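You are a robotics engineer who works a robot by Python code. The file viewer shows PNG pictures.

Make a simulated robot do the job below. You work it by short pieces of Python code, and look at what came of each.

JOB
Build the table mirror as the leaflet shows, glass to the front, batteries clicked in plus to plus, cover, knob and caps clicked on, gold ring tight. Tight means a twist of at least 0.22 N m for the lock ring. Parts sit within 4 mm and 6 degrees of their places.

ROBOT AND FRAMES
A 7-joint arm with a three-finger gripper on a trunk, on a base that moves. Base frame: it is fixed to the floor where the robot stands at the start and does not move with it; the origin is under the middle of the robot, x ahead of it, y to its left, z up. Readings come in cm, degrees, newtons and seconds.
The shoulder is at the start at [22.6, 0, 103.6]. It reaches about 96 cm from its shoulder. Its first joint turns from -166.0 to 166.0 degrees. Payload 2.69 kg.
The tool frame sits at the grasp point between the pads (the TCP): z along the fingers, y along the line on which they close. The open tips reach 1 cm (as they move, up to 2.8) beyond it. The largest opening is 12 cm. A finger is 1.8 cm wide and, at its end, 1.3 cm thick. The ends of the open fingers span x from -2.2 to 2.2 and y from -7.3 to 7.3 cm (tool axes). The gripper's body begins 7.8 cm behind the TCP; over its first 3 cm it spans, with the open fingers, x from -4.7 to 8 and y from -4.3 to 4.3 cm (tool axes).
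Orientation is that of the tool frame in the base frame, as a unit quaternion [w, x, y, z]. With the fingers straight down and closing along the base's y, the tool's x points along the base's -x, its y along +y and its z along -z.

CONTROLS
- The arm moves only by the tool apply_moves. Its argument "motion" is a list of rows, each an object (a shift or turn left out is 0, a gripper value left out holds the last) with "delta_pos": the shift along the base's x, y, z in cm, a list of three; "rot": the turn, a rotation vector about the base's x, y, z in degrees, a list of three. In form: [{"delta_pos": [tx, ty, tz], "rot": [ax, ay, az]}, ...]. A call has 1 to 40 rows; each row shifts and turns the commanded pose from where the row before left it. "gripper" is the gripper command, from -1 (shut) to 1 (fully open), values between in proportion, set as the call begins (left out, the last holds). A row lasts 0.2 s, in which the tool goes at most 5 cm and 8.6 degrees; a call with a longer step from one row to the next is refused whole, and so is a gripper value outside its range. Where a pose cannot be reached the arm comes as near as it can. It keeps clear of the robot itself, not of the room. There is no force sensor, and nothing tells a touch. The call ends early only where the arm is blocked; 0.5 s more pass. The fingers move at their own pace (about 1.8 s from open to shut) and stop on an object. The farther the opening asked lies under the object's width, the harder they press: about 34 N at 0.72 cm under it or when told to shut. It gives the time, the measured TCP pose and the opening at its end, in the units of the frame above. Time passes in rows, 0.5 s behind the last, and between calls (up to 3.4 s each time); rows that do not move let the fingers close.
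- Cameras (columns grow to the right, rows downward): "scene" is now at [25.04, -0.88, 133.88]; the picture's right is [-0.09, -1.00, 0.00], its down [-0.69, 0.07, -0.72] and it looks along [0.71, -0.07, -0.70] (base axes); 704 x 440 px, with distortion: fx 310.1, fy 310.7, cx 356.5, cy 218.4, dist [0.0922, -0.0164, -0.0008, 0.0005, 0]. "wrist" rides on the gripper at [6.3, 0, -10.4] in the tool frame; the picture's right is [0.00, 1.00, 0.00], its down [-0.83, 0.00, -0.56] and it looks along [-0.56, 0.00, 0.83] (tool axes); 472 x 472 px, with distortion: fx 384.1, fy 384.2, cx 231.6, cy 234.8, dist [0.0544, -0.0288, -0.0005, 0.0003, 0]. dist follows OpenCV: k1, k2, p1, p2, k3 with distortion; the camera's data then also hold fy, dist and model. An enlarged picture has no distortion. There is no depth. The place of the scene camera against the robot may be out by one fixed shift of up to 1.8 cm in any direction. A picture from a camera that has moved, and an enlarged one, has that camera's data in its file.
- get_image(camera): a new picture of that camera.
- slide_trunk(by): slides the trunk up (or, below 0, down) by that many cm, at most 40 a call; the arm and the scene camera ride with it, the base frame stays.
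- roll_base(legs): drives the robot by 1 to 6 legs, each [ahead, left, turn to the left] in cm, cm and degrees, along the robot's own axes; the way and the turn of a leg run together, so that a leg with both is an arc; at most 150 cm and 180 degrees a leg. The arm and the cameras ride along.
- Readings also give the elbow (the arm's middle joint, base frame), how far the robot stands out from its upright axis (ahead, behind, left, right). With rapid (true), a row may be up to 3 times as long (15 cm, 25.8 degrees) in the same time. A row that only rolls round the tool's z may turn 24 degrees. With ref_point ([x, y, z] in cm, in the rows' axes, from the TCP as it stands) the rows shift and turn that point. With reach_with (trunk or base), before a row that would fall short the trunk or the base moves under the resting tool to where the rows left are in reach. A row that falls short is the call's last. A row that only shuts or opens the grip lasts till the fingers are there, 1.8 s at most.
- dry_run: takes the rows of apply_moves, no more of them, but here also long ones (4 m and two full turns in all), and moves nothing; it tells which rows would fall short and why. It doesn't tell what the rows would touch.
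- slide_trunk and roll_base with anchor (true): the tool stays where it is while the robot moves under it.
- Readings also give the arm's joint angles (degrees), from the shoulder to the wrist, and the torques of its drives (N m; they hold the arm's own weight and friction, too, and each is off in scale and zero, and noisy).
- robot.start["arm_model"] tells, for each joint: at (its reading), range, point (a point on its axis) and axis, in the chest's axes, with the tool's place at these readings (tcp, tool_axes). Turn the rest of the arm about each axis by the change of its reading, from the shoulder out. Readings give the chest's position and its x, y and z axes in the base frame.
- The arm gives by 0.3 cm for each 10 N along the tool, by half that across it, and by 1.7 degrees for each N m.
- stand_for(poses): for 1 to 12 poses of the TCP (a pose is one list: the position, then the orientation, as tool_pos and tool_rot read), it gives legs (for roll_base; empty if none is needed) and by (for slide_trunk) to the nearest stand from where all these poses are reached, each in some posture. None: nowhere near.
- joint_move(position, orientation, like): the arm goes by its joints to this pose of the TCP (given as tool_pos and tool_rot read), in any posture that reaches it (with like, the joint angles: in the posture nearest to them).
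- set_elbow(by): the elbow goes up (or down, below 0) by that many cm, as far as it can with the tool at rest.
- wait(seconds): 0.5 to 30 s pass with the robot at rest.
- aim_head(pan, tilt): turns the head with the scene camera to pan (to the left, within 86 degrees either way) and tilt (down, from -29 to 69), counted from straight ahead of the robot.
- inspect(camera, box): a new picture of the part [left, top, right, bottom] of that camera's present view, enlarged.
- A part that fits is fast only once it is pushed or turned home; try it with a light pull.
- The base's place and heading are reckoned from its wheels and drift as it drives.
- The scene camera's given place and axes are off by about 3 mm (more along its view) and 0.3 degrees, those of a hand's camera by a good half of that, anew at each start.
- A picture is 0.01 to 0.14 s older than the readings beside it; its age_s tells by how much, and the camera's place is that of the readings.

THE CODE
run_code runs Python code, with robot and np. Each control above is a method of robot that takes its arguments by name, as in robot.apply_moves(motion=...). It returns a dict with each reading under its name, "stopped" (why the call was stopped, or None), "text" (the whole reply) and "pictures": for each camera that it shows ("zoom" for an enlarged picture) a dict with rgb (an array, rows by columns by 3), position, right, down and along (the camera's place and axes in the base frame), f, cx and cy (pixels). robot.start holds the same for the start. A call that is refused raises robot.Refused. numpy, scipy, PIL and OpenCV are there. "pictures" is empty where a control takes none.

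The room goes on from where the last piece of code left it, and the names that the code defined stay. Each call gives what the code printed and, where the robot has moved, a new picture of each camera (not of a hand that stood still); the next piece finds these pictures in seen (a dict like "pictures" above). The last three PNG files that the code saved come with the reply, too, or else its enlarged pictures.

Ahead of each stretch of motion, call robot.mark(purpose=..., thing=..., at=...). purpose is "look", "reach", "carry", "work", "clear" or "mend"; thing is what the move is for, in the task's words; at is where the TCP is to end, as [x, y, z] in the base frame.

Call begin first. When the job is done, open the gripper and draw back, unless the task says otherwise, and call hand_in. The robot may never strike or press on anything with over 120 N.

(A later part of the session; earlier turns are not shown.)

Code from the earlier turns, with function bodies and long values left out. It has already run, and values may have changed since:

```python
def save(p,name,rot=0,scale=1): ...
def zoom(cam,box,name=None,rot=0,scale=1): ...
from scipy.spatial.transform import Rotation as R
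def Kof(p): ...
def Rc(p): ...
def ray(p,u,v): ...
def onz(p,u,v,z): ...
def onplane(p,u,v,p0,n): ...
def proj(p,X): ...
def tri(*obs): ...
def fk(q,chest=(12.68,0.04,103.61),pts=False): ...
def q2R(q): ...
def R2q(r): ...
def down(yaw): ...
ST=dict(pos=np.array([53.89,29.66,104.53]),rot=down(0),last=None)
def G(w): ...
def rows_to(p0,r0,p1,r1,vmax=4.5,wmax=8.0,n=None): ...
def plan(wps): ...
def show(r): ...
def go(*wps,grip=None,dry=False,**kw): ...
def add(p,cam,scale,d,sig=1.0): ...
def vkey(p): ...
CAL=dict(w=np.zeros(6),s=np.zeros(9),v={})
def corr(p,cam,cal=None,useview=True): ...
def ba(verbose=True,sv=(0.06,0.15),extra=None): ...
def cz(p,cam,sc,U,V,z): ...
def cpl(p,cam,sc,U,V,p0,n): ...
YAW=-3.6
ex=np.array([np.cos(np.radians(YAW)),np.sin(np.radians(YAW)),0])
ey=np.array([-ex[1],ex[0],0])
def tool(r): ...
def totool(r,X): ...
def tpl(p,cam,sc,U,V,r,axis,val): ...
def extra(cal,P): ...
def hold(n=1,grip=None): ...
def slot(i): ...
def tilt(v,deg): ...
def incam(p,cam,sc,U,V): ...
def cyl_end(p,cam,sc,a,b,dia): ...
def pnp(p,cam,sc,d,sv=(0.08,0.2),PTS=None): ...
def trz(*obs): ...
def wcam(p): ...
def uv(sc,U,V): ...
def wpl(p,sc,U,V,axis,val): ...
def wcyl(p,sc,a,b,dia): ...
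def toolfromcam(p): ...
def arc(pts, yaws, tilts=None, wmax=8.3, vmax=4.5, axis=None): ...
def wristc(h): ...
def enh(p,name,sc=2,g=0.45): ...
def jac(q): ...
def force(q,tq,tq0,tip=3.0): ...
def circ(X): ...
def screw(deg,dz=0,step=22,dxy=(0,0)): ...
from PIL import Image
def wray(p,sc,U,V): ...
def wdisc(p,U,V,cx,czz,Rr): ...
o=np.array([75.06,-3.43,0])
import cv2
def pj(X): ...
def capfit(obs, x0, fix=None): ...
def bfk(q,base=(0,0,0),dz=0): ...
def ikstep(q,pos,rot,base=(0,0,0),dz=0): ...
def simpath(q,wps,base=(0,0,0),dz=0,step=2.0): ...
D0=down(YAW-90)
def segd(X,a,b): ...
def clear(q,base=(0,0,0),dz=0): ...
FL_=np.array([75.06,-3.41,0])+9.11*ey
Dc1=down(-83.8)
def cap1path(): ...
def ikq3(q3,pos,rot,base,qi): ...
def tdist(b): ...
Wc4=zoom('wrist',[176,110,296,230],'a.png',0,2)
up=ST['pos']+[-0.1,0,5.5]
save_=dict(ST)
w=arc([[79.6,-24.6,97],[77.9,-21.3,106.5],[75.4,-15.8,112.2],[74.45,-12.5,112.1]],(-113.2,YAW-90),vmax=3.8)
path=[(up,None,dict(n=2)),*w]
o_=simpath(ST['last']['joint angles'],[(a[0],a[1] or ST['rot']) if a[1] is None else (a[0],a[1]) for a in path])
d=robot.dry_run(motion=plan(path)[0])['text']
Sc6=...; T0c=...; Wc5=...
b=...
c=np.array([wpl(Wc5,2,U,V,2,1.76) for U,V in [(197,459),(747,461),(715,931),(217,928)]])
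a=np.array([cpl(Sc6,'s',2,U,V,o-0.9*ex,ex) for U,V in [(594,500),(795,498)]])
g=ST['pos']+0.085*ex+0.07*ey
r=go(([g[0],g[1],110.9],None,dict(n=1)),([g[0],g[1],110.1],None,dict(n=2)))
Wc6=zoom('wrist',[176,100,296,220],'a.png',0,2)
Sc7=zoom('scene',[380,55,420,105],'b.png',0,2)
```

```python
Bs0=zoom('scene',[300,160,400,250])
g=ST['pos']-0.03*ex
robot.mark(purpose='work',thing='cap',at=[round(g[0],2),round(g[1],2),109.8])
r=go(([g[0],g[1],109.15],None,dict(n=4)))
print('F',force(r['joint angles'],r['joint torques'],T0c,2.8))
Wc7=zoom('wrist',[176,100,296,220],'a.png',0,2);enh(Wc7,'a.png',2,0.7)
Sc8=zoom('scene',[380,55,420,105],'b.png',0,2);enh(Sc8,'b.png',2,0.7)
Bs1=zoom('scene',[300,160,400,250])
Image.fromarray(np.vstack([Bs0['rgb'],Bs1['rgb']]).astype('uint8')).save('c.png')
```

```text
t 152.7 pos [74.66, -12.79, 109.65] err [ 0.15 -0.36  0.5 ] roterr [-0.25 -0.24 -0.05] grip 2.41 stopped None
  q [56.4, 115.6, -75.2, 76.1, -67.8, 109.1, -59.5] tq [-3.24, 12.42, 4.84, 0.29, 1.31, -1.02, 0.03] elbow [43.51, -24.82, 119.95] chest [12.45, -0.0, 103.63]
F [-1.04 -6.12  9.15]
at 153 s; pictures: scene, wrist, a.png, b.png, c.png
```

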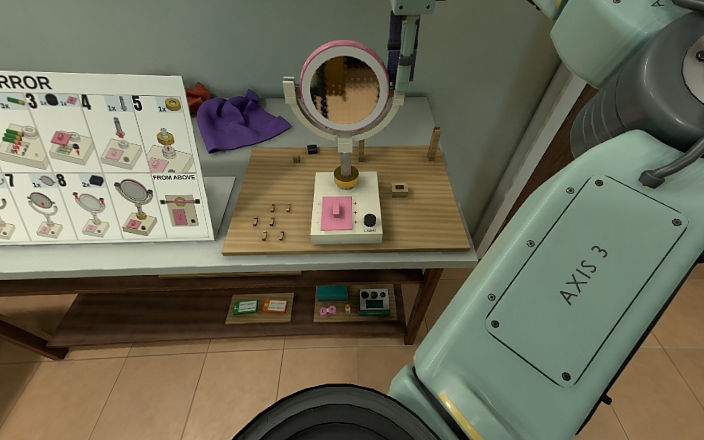

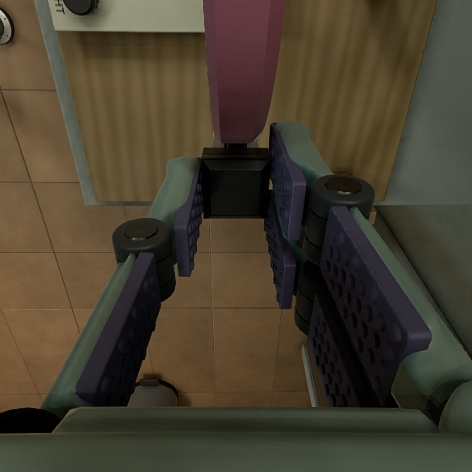

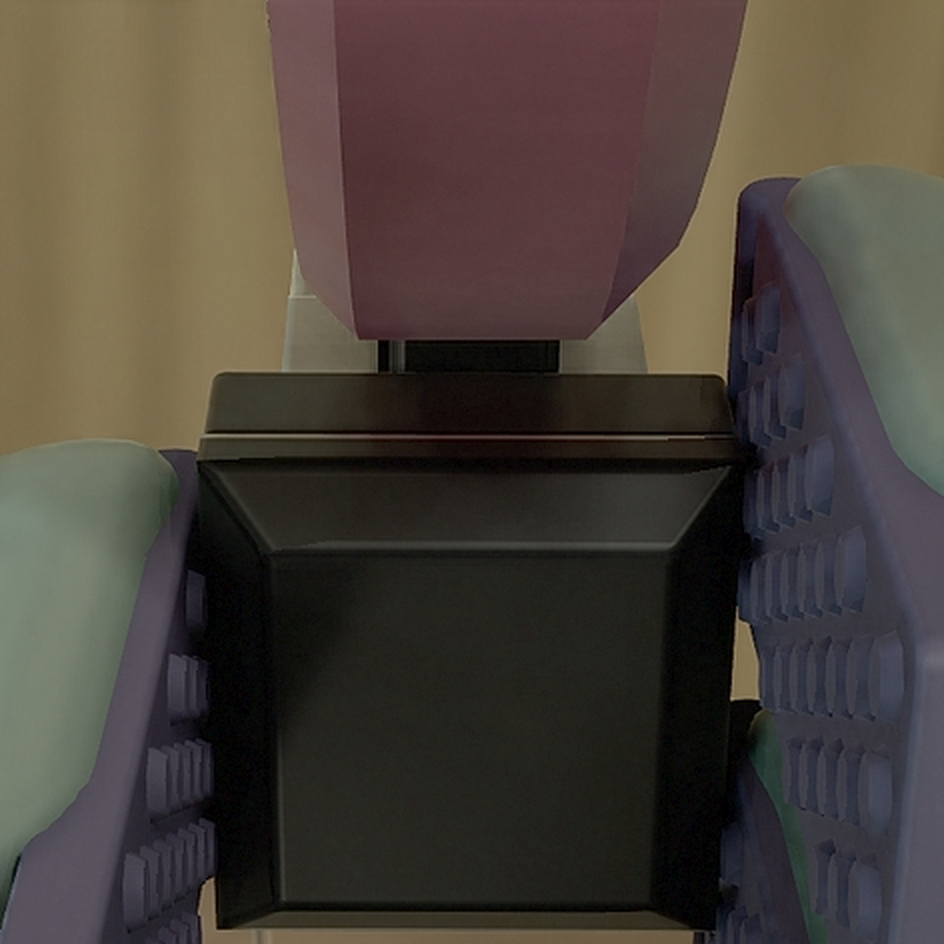

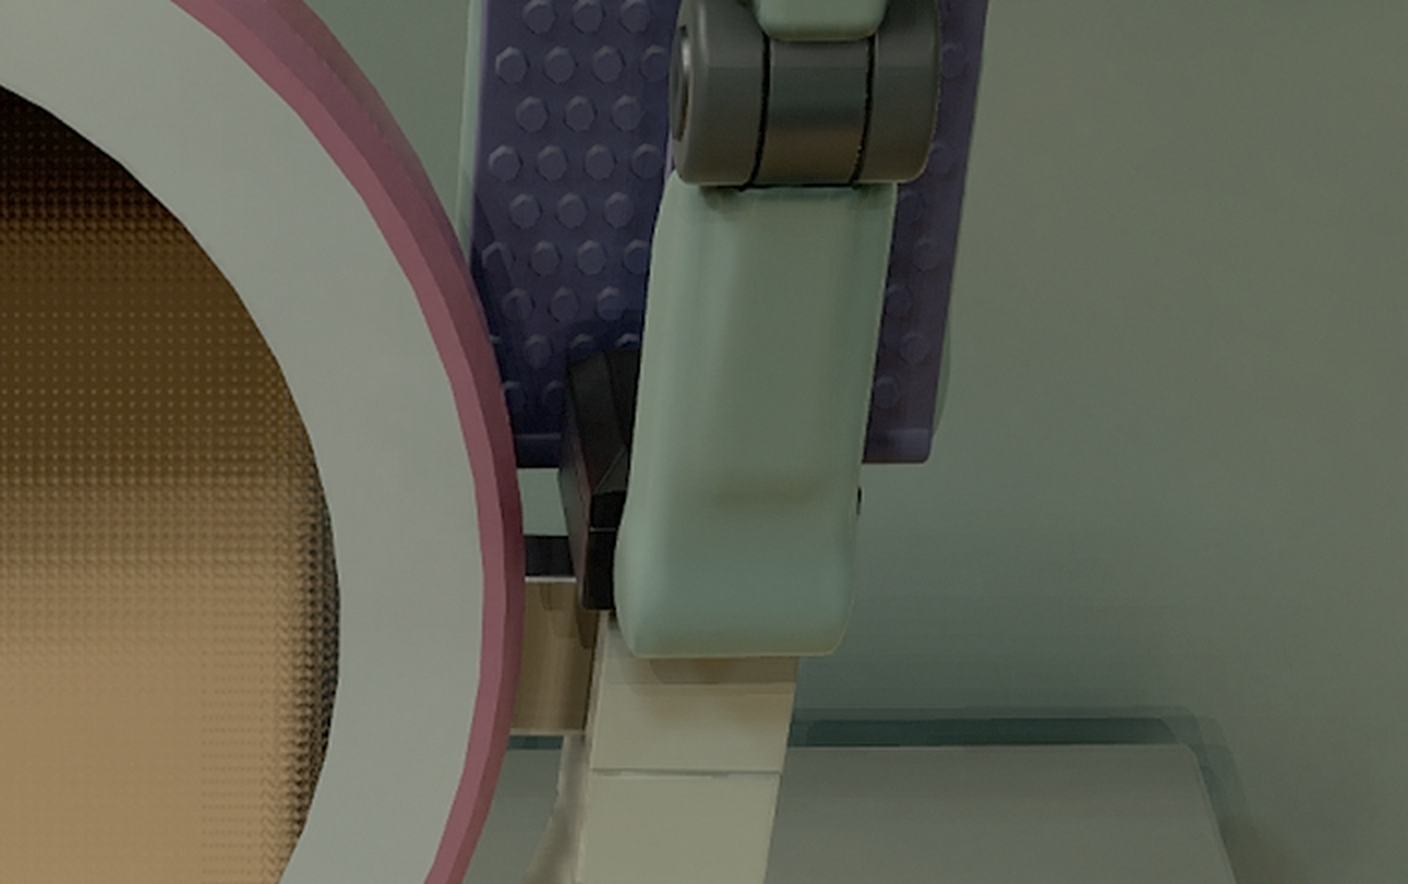

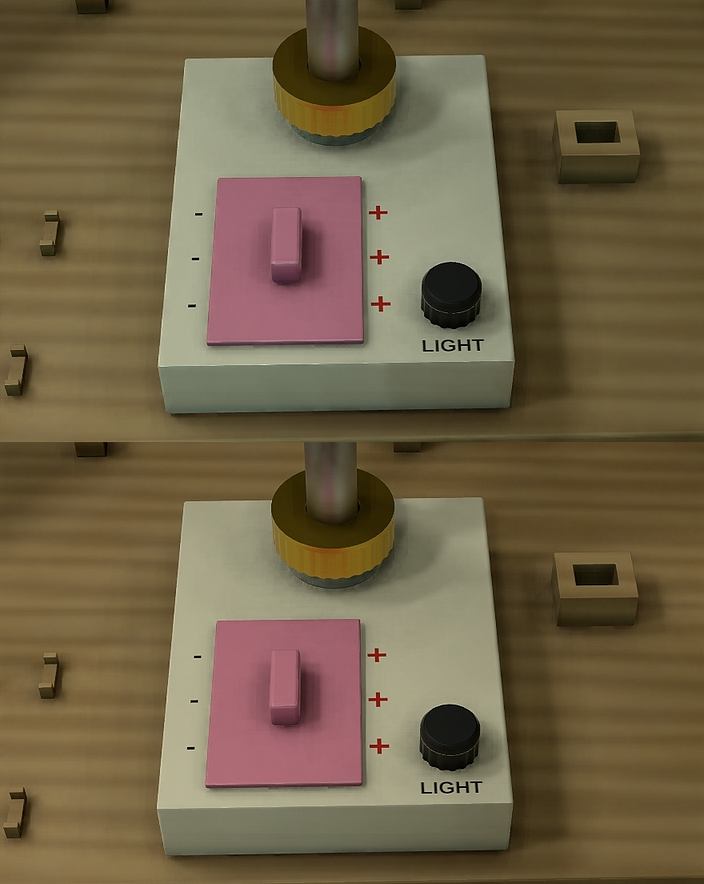

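```python
def depth(p,capseam,forkseam):
    a=cpl(p,'s',2,*capseam,o-1.2*ex,ex);b=cpl(p,'s',2,*forkseam,o-0.9*ex,ex);return round(a[2]-b[2],3),round(b[2],3),round((a-b)@ey,3)
print('hover',depth(Sc6,(600,251),(572,749)),'free',depth(Sc7,(572,469),(572,748)),'pressed',depth(Sc8,(590,530),(591,771)))
a=cpl(Sc6,'s',2,572,749,o-0.9*ex,ex);b=cz(Sc6,'s',2,605,478,107.73);print('prong height',107.73-a[2], (b-o)@ex)
```

```text
hover (np.float64(4.736), np.float64(105.199), np.float64(0.22)) free (np.float64(2.805), np.float64(105.209), np.float64(0.285)) pressed (np.float64(2.476), np.float64(105.02), np.float64(0.27))
prong height 2.5313885250182153 -0.8087228373297837
at 153 s; pictures: none, as the robot has not moved
```

```python
g=ST['pos'].copy()
robot.mark(purpose='work',thing='cap',at=[round(g[0],2),round(g[1],2),110.2])
r=go(([g[0],g[1],110.2],None,dict(n=3)))
print('F',force(r['joint angles'],r['joint torques'],T0c,2.8))
Sc9=zoom('scene',[380,55,420,105],'b.png',0,2);enh(Sc9,'b.png',2,0.7)
Hb2=zoom('scene',[325,125,365,165],'c.png',0,2)
```

```text
t 153.7 pos [74.65, -12.5, 110.04] err [ 0.14 -0.07 -0.16] roterr [-0.33 -0.15  0.11] grip 2.41 stopped None
  q [55.9, 116.0, -75.0, 75.4, -67.4, 109.7, -59.7] tq [-0.13, 16.38, 7.67, -2.75, 0.1, -0.21, 0.13] elbow [43.48, -24.33, 120.14] chest [12.55, 0.09, 103.6]
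F [-0.49 -0.42 -2.28]
at 154 s; pictures: scene, wrist, b.png, c.png
```

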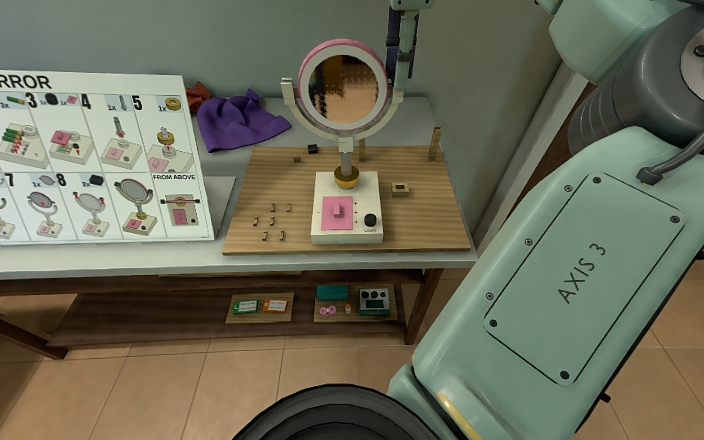

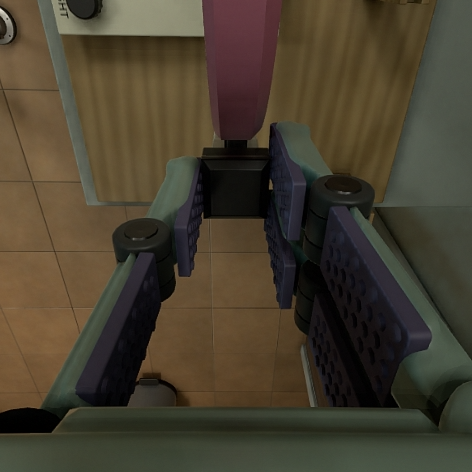

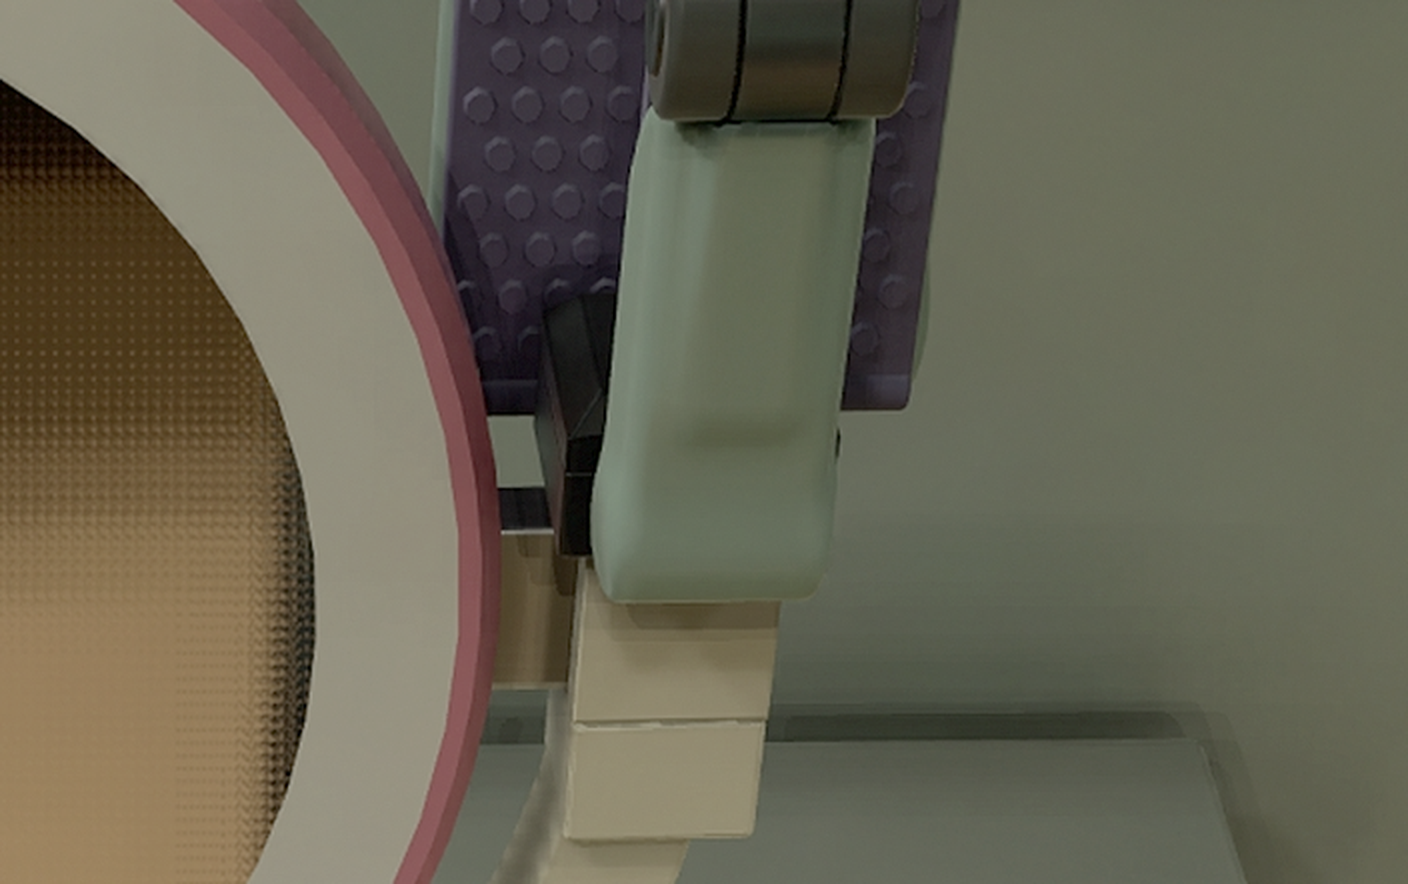

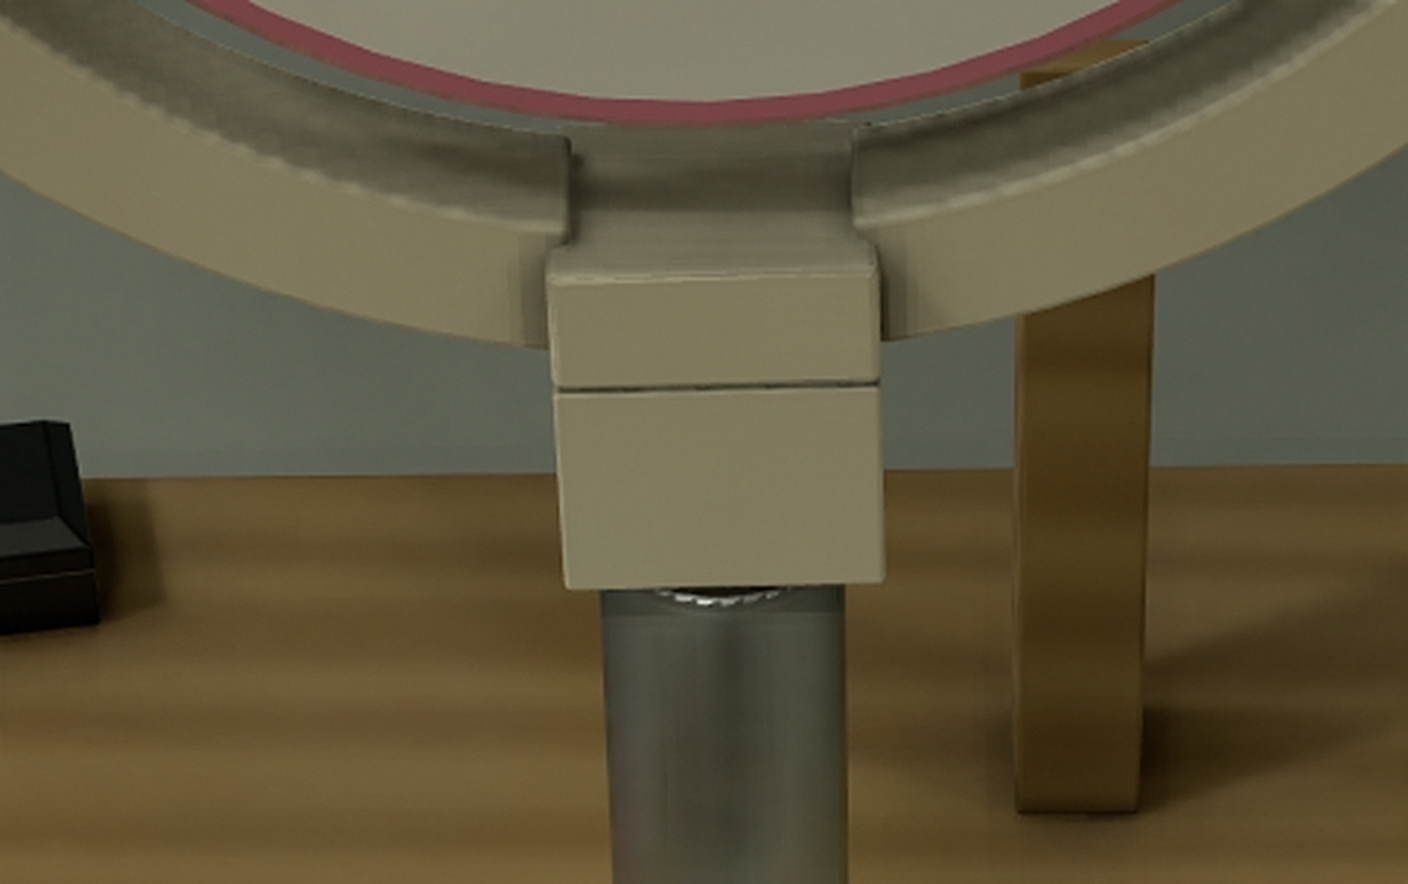

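```python
print('pulled',depth(Sc9,(566,474),(572,723)))
S1=seen['scene']
print('leg foot',cz(S1,'s',1,409,345,0),'door frame foot',cz(S1,'s',1,482,256,0),'table back',cz(S1,'s',1,428,97,80),cz(S1,'s',1,300,98,80))
qn=ST['last']['joint angles']
qr=simpath(qn,[([74.5,-12.45,116.5],D0)])[-1][0];print(qr)
def p1(h0):
    return [([91.5,-2,108],down(-78)),([91.2,4.0,97],Dc1),([91.2,4.4,90],Dc1),([91.2,4.4,84.5],Dc1),([91.2,4.4,90],Dc1),([88.5,5,104],down(-88)),([81,5.4,112],D0),([FL_[0],FL_[1],112],D0),([FL_[0],FL_[1],109.5],D0),([FL_[0],FL_[1],113],D0)]
for base in [(21,-33,0),(22,-38,15),(23,-42,25),(24,-44,30),(25,-47,30),(26,-50,35),(28,-52,40)]:
    h0=bfk(qr,base)[0];out=simpath(qr,p1(h0),base=base,step=3)
    c=np.array([clear(q,base) for q,e in out]);k=c[:,0].argmin();Q_=np.array([q for q,e in out])
    print(base,'table',round(tdist(base),1),'hand',np.round(h0,1),'clear',np.round(c.min(0),1),'maxerr',round(max(e for q,e in out),4),'at',np.round(bfk(out[k][0],base)[0]),'elbow',np.round(bfk(out[k][0],base)[2][3]),'qmin',np.round(Q_.min(0)),'qmax',np.round(Q_.max(0)))
```

```text
pulled (np.float64(2.513), np.float64(105.443), np.float64(0.312))
leg foot [ 66.03 -26.79   0.  ] door frame foot [105.73 -71.58   0.  ] table back [117.4  -32.33  80.  ] [120.24   8.64  80.  ]
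[ 52.18 121.86 -74.98  64.57 -65.03 115.   -64.04]
(21, -33, 0) table 34.9 hand [ 95.6 -45.4 116.5] clear [ 4.7 11.6] maxerr 0.005 at [91.  4. 85.] elbow [ 79. -29. 111.] qmin [  -3.  104. -101.   68.  -74.   83.  -60.] qmax [ 51. 124. -74.  84. -57. 114.   5.]
(22, -38, 15) table 34.9 hand [ 97.2 -30.7 116.5] clear [ 4.8 11.6] maxerr 0.0026 at [ 76.   6. 110.] elbow [ 74. -29. 124.] qmin [ 14. 103. -99.  67. -76.  84. -60.] qmax [ 51. 124. -75.  86. -57. 114.   6.]
(23, -42, 25) table 35.3 hand [ 95.8 -21.7 116.5] clear [ 4.7 11.6] maxerr 0.0024 at [91.  4. 85.] elbow [ 79. -30. 111.] qmin [ 23. 102. -98.  67. -77.  85. -59.] qmax [ 50. 124. -76.  85. -57. 113.   5.]
(24, -44, 30) table 35.2 hand [ 94.8 -17.5 116.5] clear [ 4.8 11.6] maxerr 0.0024 at [91.  4. 85.] elbow [ 79. -30. 110.] qmin [ 28. 102. -98.  67. -77.  85. -57.] qmax [ 50. 124. -76.  85. -57. 113.   5.]
(25, -47, 30) table 35.8 hand [ 95.8 -20.5 116.5] clear [ 4.8 11.6] maxerr 0.0024 at [ 76.   6. 110.] elbow [ 74. -29. 123.] qmin [ 22. 101. -98.  65. -77.  85. -58.] qmax [ 50. 124. -76.  80. -58. 113.   6.]
(26, -50, 35) table 36.6 hand [ 94.2 -17.4 116.5] clear [ 4.8 11.6] maxerr 0.0015 at [ 76.   6. 110.] elbow [ 74. -29. 123.] qmin [ 24. 101. -98.  62. -77.  86. -57.] qmax [ 49. 124. -77.  78. -58. 113.   6.]
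(28, -52, 40) table 36.2 hand [ 93.1 -13.6 116.5] clear [ 4.8 11.6] maxerr 0.0015 at [ 76.   6. 110.] elbow [ 74. -29. 123.] qmin [ 28. 101. -98.  63. -77.  86. -55.] qmax [ 49. 124. -77.  78. -58. 112.   7.]
at 154 s; pictures: none, as the robot has not moved
```

```python
def sweep(p,cam,name,sc=2):
    im=cv2.resize(np.asarray(p['rgb']).astype('uint8'),None,fx=sc,fy=sc,interpolation=cv2.INTER_CUBIC);pc=corr(p,cam)
    for c,col in (((0,0),(0,255,0)),((9,-24),(255,255,0)),((24,-44),(255,0,0))):
        X=np.array([[c[0]+33*np.cos(a),c[1]+33*np.sin(a),0] for a in np.linspace(0,6.283,90)])
        ok=((X-pc['position'])@pc['along'])>30;u=(proj(pc,X)*sc+.5).astype(int)
        for k in range(len(u)):
            if ok[k]: cv2.circle(im,tuple(u[k].tolist()),2,col,-1)
    Image.fromarray(im).save(name)
sweep(seen['wrist'],'w','a.png');sweep(seen['scene'],'s','b.png');sweep(robot.start['pictures']['scene'],'s','c.png')
print(cz(seen['wrist'],'w',1,152,382,0))
```

```text
[  25.12 -174.6     0.  ]
at 154 s; pictures: a.png, b.png, c.png
```

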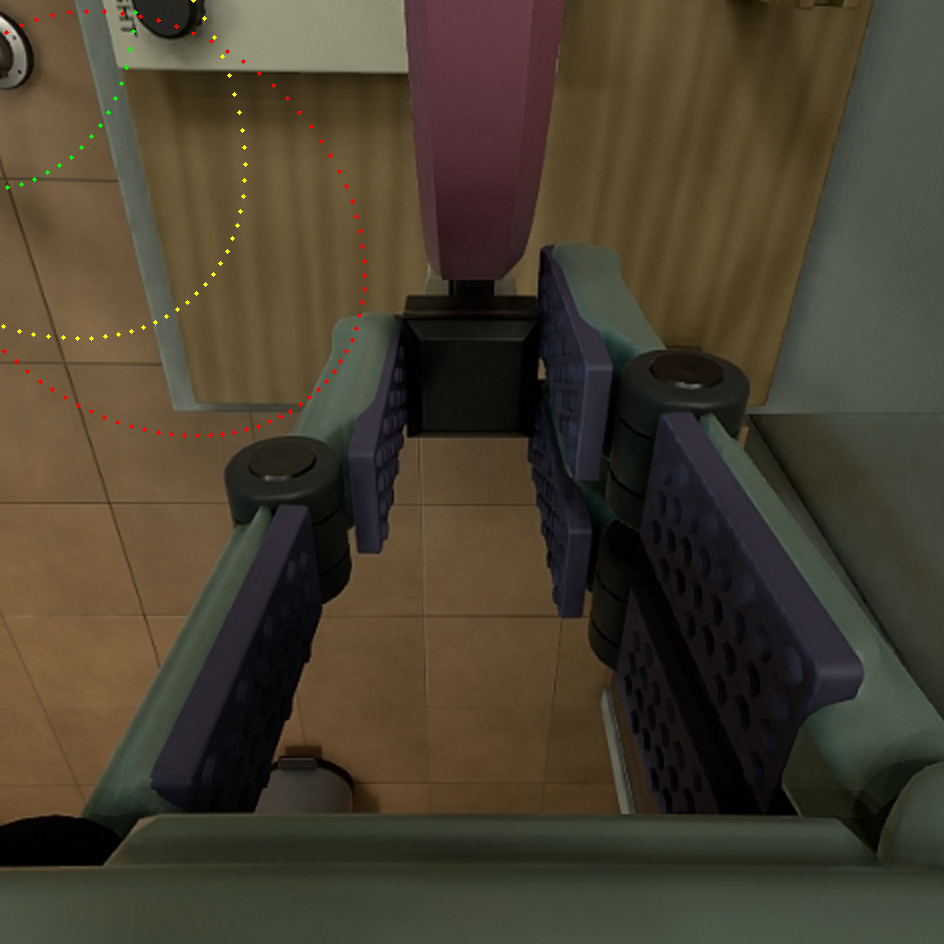

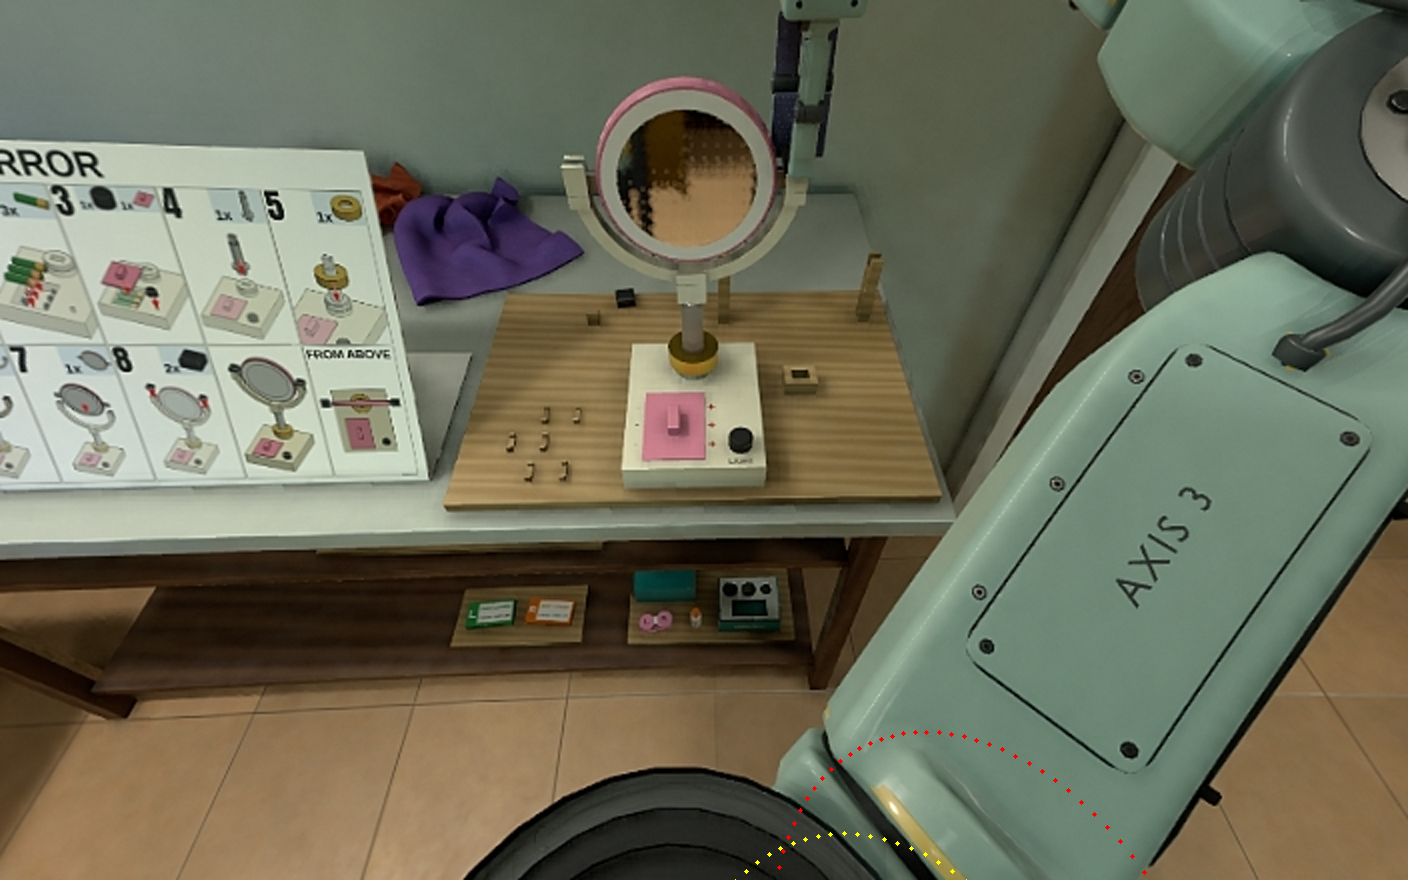

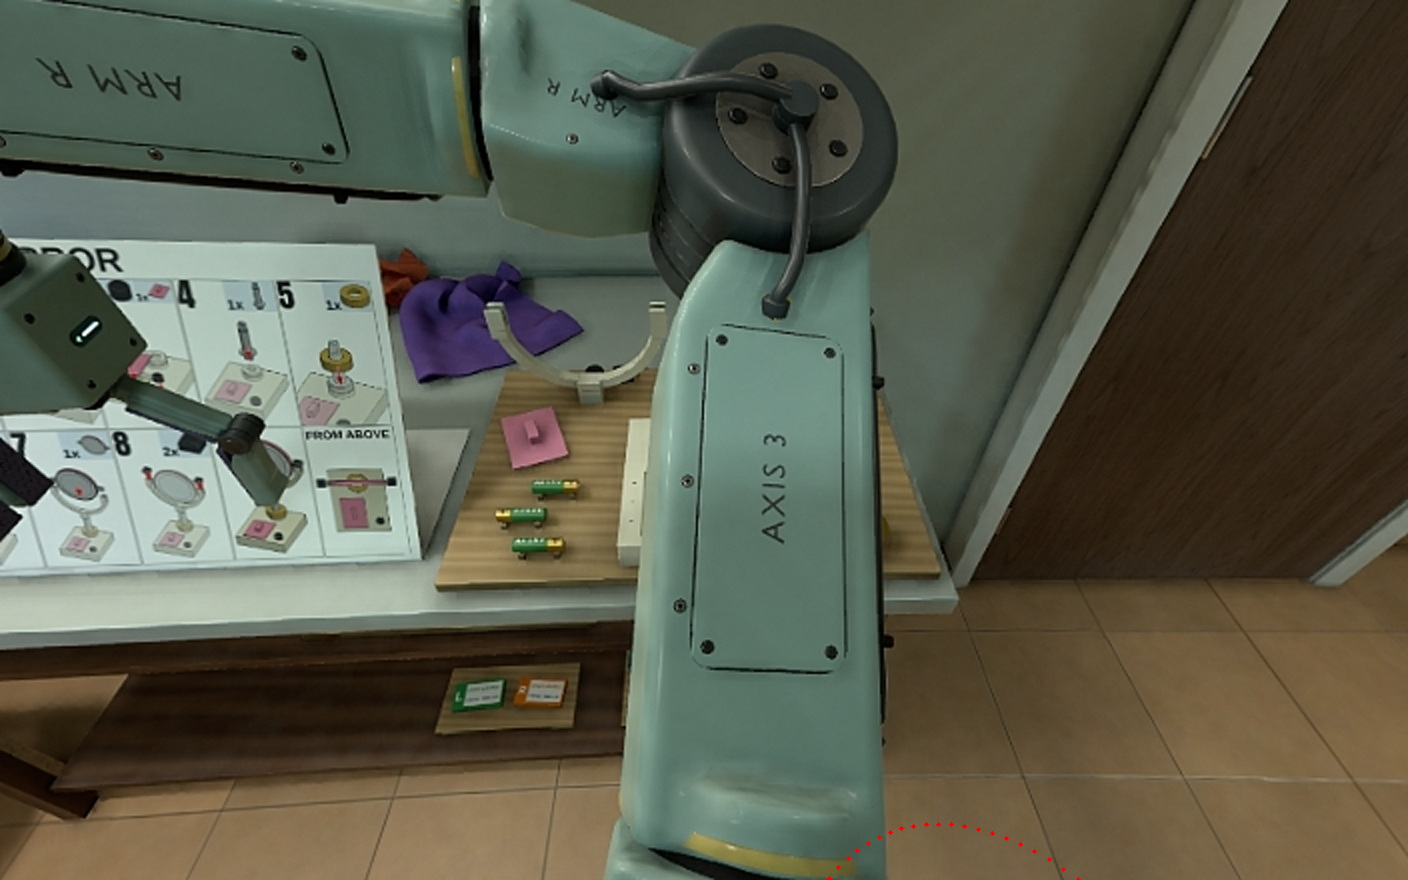

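```python
g=ST['pos'].copy()
robot.mark(purpose='clear',thing='cap',at=[round(g[0],2),round(g[1],2),115.0])
r=go(([g[0],g[1]-0.03,109.72],None,dict(n=2)))
print('F',force(r['joint angles'],r['joint torques'],T0c,2.8))
r=hold(1,grip=3.3)
r=go(([g[0],g[1]-0.3,115.0],None,dict(n=2)))
Sa=zoom('scene',[270,35,420,170],'a.png',0,2)
Sc10=zoom('scene',[380,55,420,105],'b.png',0,2);enh(Sc10,'b.png',2,0.7)
FkL5=zoom('scene',[268,70,308,110],'c.png',0,2)
```

```text
t 154.4 pos [74.57, -12.48, 109.66] err [ 0.06 -0.02 -0.06] roterr [-0.17 -0.16 -0.05] grip 2.41 stopped None
  q [56.1, 115.7, -75.0, 75.7, -67.5, 109.4, -59.6] tq [-0.49, 15.18, 6.47, -1.21, 0.33, -0.4, -0.06] elbow [43.21, -24.51, 119.9] chest [12.52, 0.05, 103.63]
F [-0.65 -1.55  1.74]
t 155.2 pos [74.74, -12.5, 109.74] err [ 0.23 -0.04  0.02] roterr [-0.01 -0.16 -0.05] grip 3.31 stopped None
  q [56.3, 115.6, -75.0, 75.9, -67.5, 109.3, -59.5] tq [-0.12, 16.02, 7.0, -2.55, 0.01, -0.18, 0.07] elbow [43.12, -24.73, 119.98] chest [12.54, 0.07, 103.61]
t 156.1 pos [74.7, -12.68, 114.99] err [ 0.19  0.05 -0.01] roterr [ 0.24 -0.09  0.11] grip 3.31 stopped None
  q [53.0, 119.7, -74.0, 66.9, -66.6, 114.3, -63.1] tq [-0.51, 17.09, 5.46, -1.94, -0.11, -0.12, 0.12] elbow [43.84, -22.35, 122.66] chest [12.54, 0.07, 103.61]
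at 156 s; pictures: scene, wrist, a.png, b.png, c.png
```

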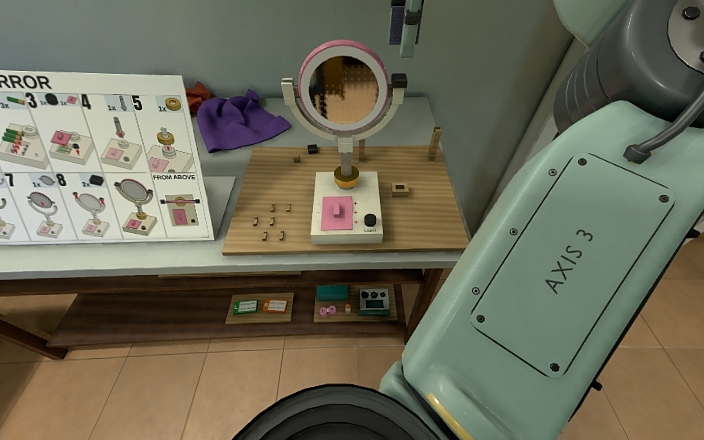

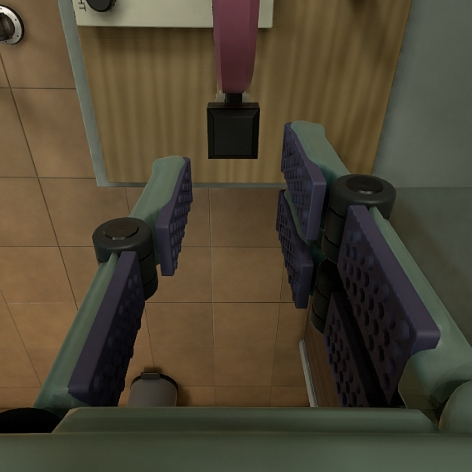

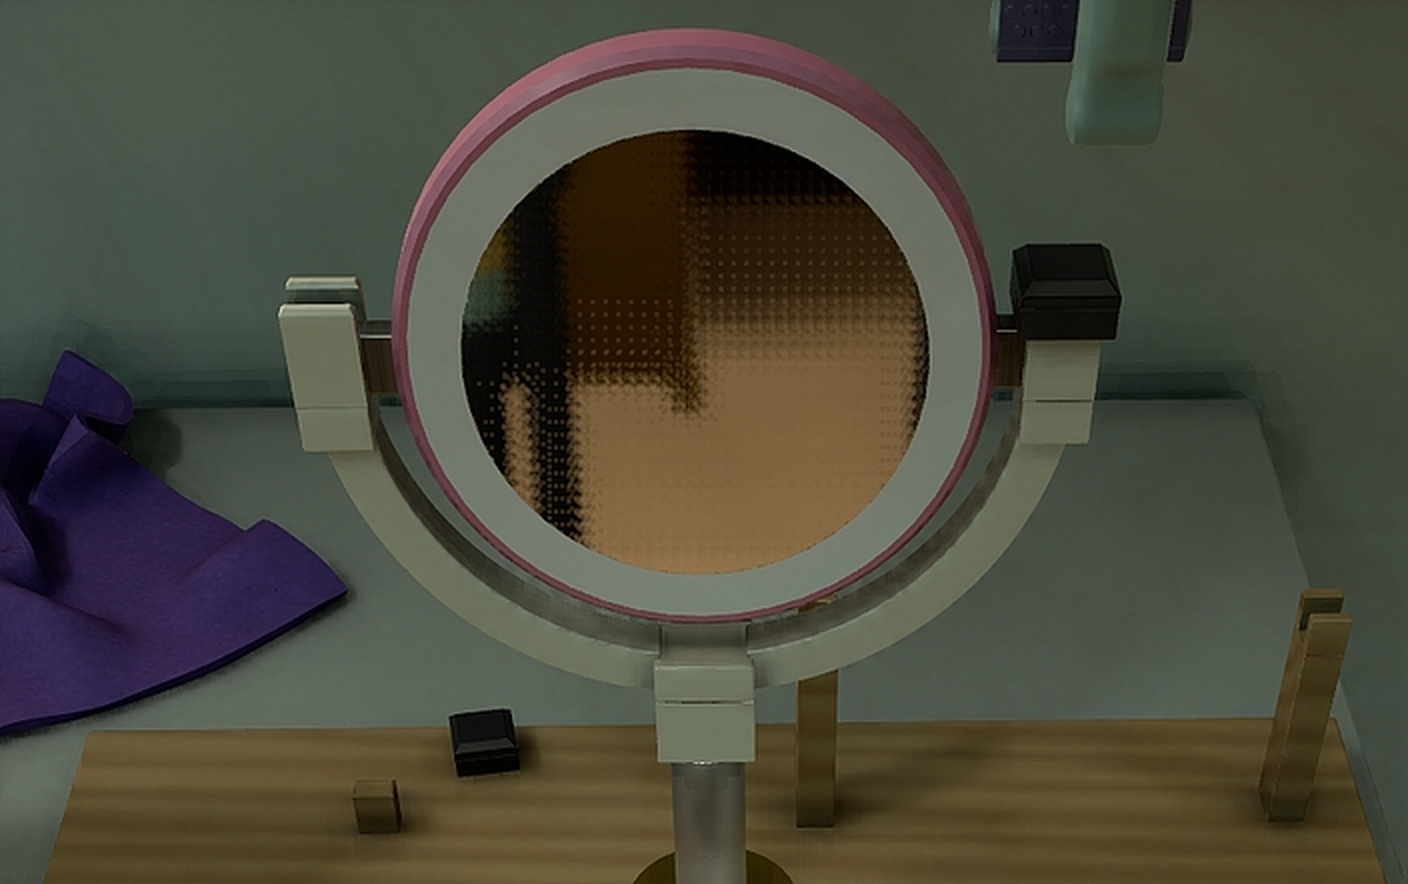

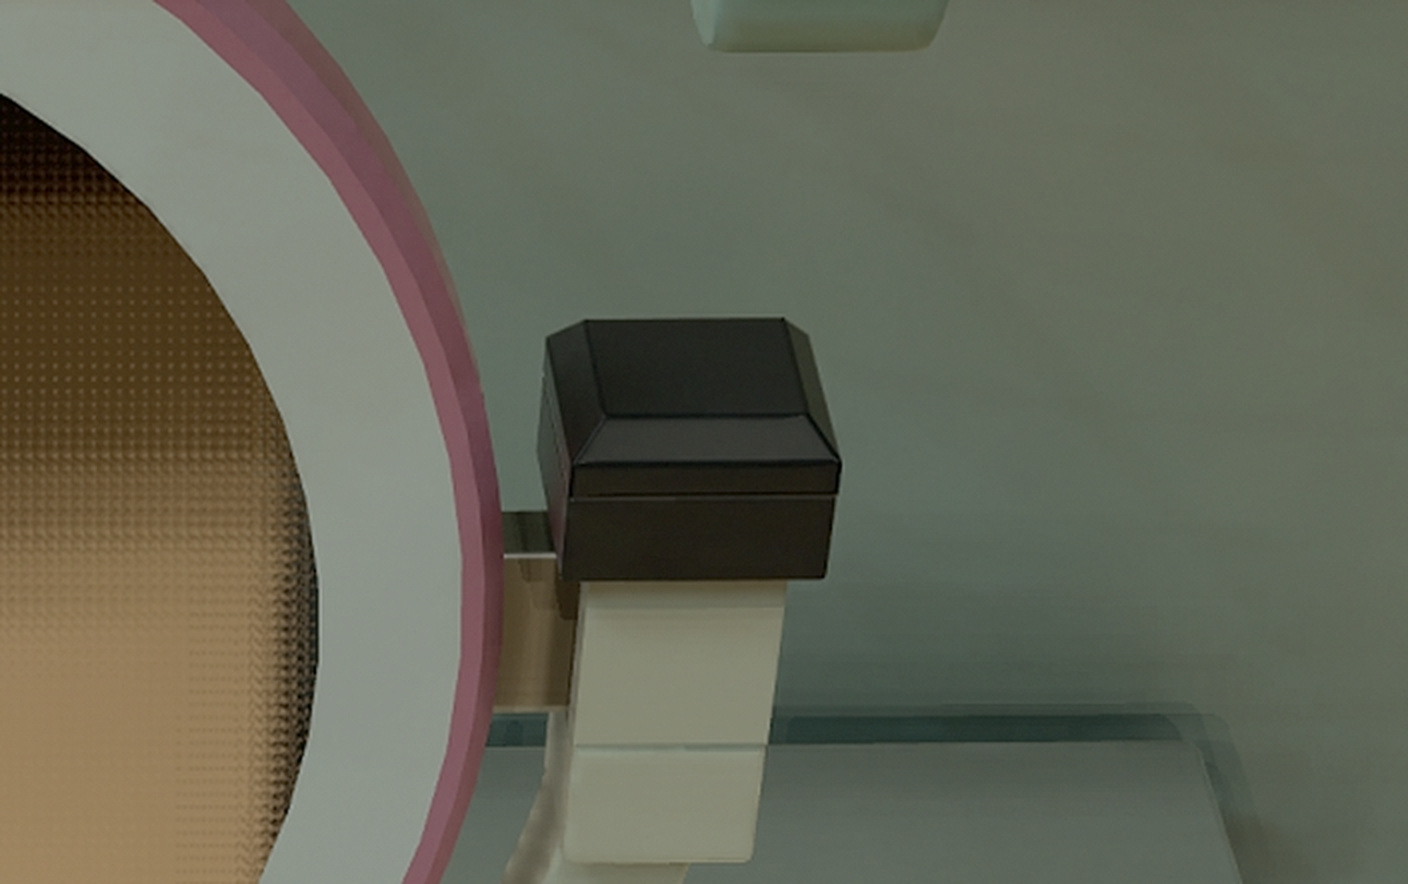

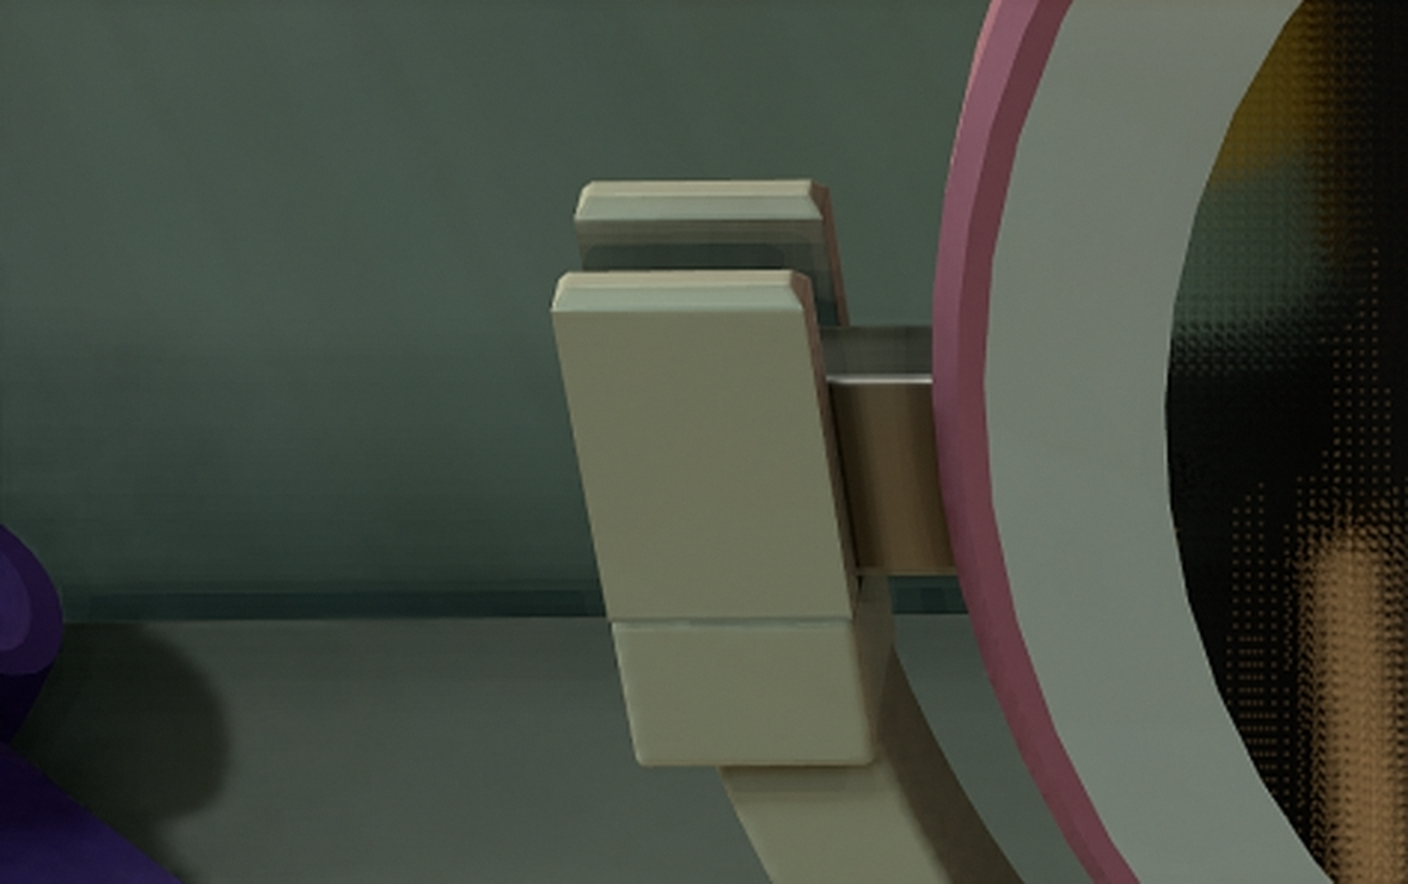

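```python
print('released',depth(Sc10,(571,497),(573,746)))
robot.mark(purpose='reach',thing='cap',at=[94.9,-17.7,115.0])
r=robot.roll_base(legs=[[11.9,-49.3,30]]);print(r['text'])
ST['pos']=np.array(r['tool_pos'],float);ST['rot']=q2R(r['tool_rot']);ST['last']=r
```

```text
released (np.float64(2.53), np.float64(105.226), np.float64(0.278))
clock: 160.5
tool_pos: [94.91, -16.22, 114.84]
tool_rot: [0.001, 0.52, 0.854, 0.001]
grip_width: 3.31
joint angles: [53.0, 119.7, -74.1, 67.0, -66.6, 114.3, -63.0]
joint torques: [0.26, 16.93, 6.11, -2.01, -0.03, -0.19, 0.03]
elbow: [73.67, -40.86, 121.95]
trunk travel left (down, up): [-61.3, 0.0]
robot x, y, heading: [24.35, -43.83, 30.7]
stands out: [79.5, 30.6, 30.6, 30.6]
chest position: [35.07, -37.2, 103.64]
chest axes: [[0.8589, 0.5121, 0.0004], [-0.5121, 0.8589, -0.0005], [-0.0005, 0.0002, 1.0]]
head pan, tilt: [-5.0, 50.1]
at 160 s; pictures: scene, wrist
```

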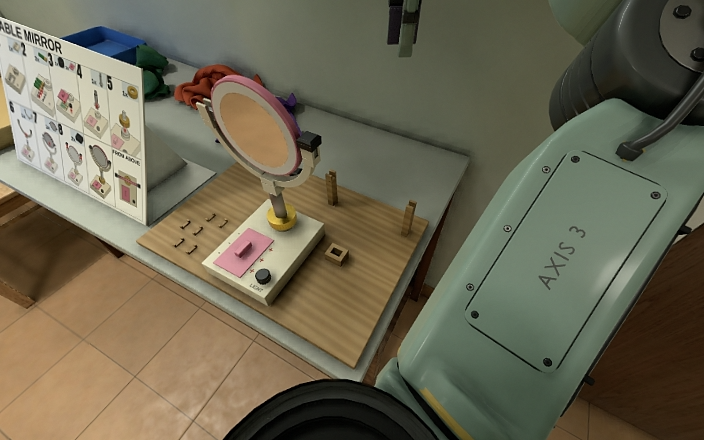

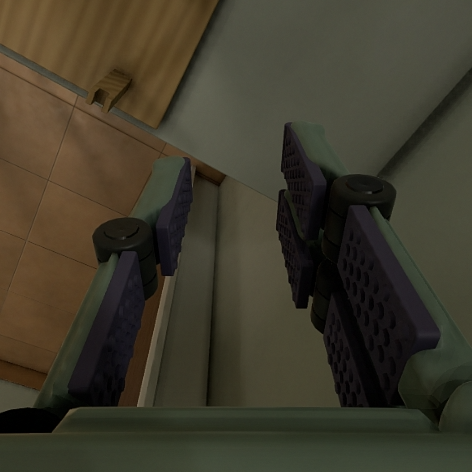

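```python
_corr0=corr
def corr(p,cam,cal=None,useview=True):
    cal=cal or CAL
    if cam=='s' and p['position'][1]<-20:
        cal=dict(cal);c=np.array(cal['s'],float);c[6:9]=R.from_euler('z',30.7,degrees=True).apply(c[6:9]);cal['s']=c
    return _corr0(p,cam,cal,useview)
print(CAL['s'])
N1=zoom('scene',[190,200,340,310],'a.png',0,2)
N2=zoom('scene',[185,70,345,215],'b.png',0,2)
N3=zoom('wrist',[70,40,180,150],'c.png',0,2)
```

```text
[-0.02 -0.07  0.1  -0.05  0.13 -0.13  0.28 -0.4  -0.04]
at 160 s; pictures: a.png, b.png, c.png
```

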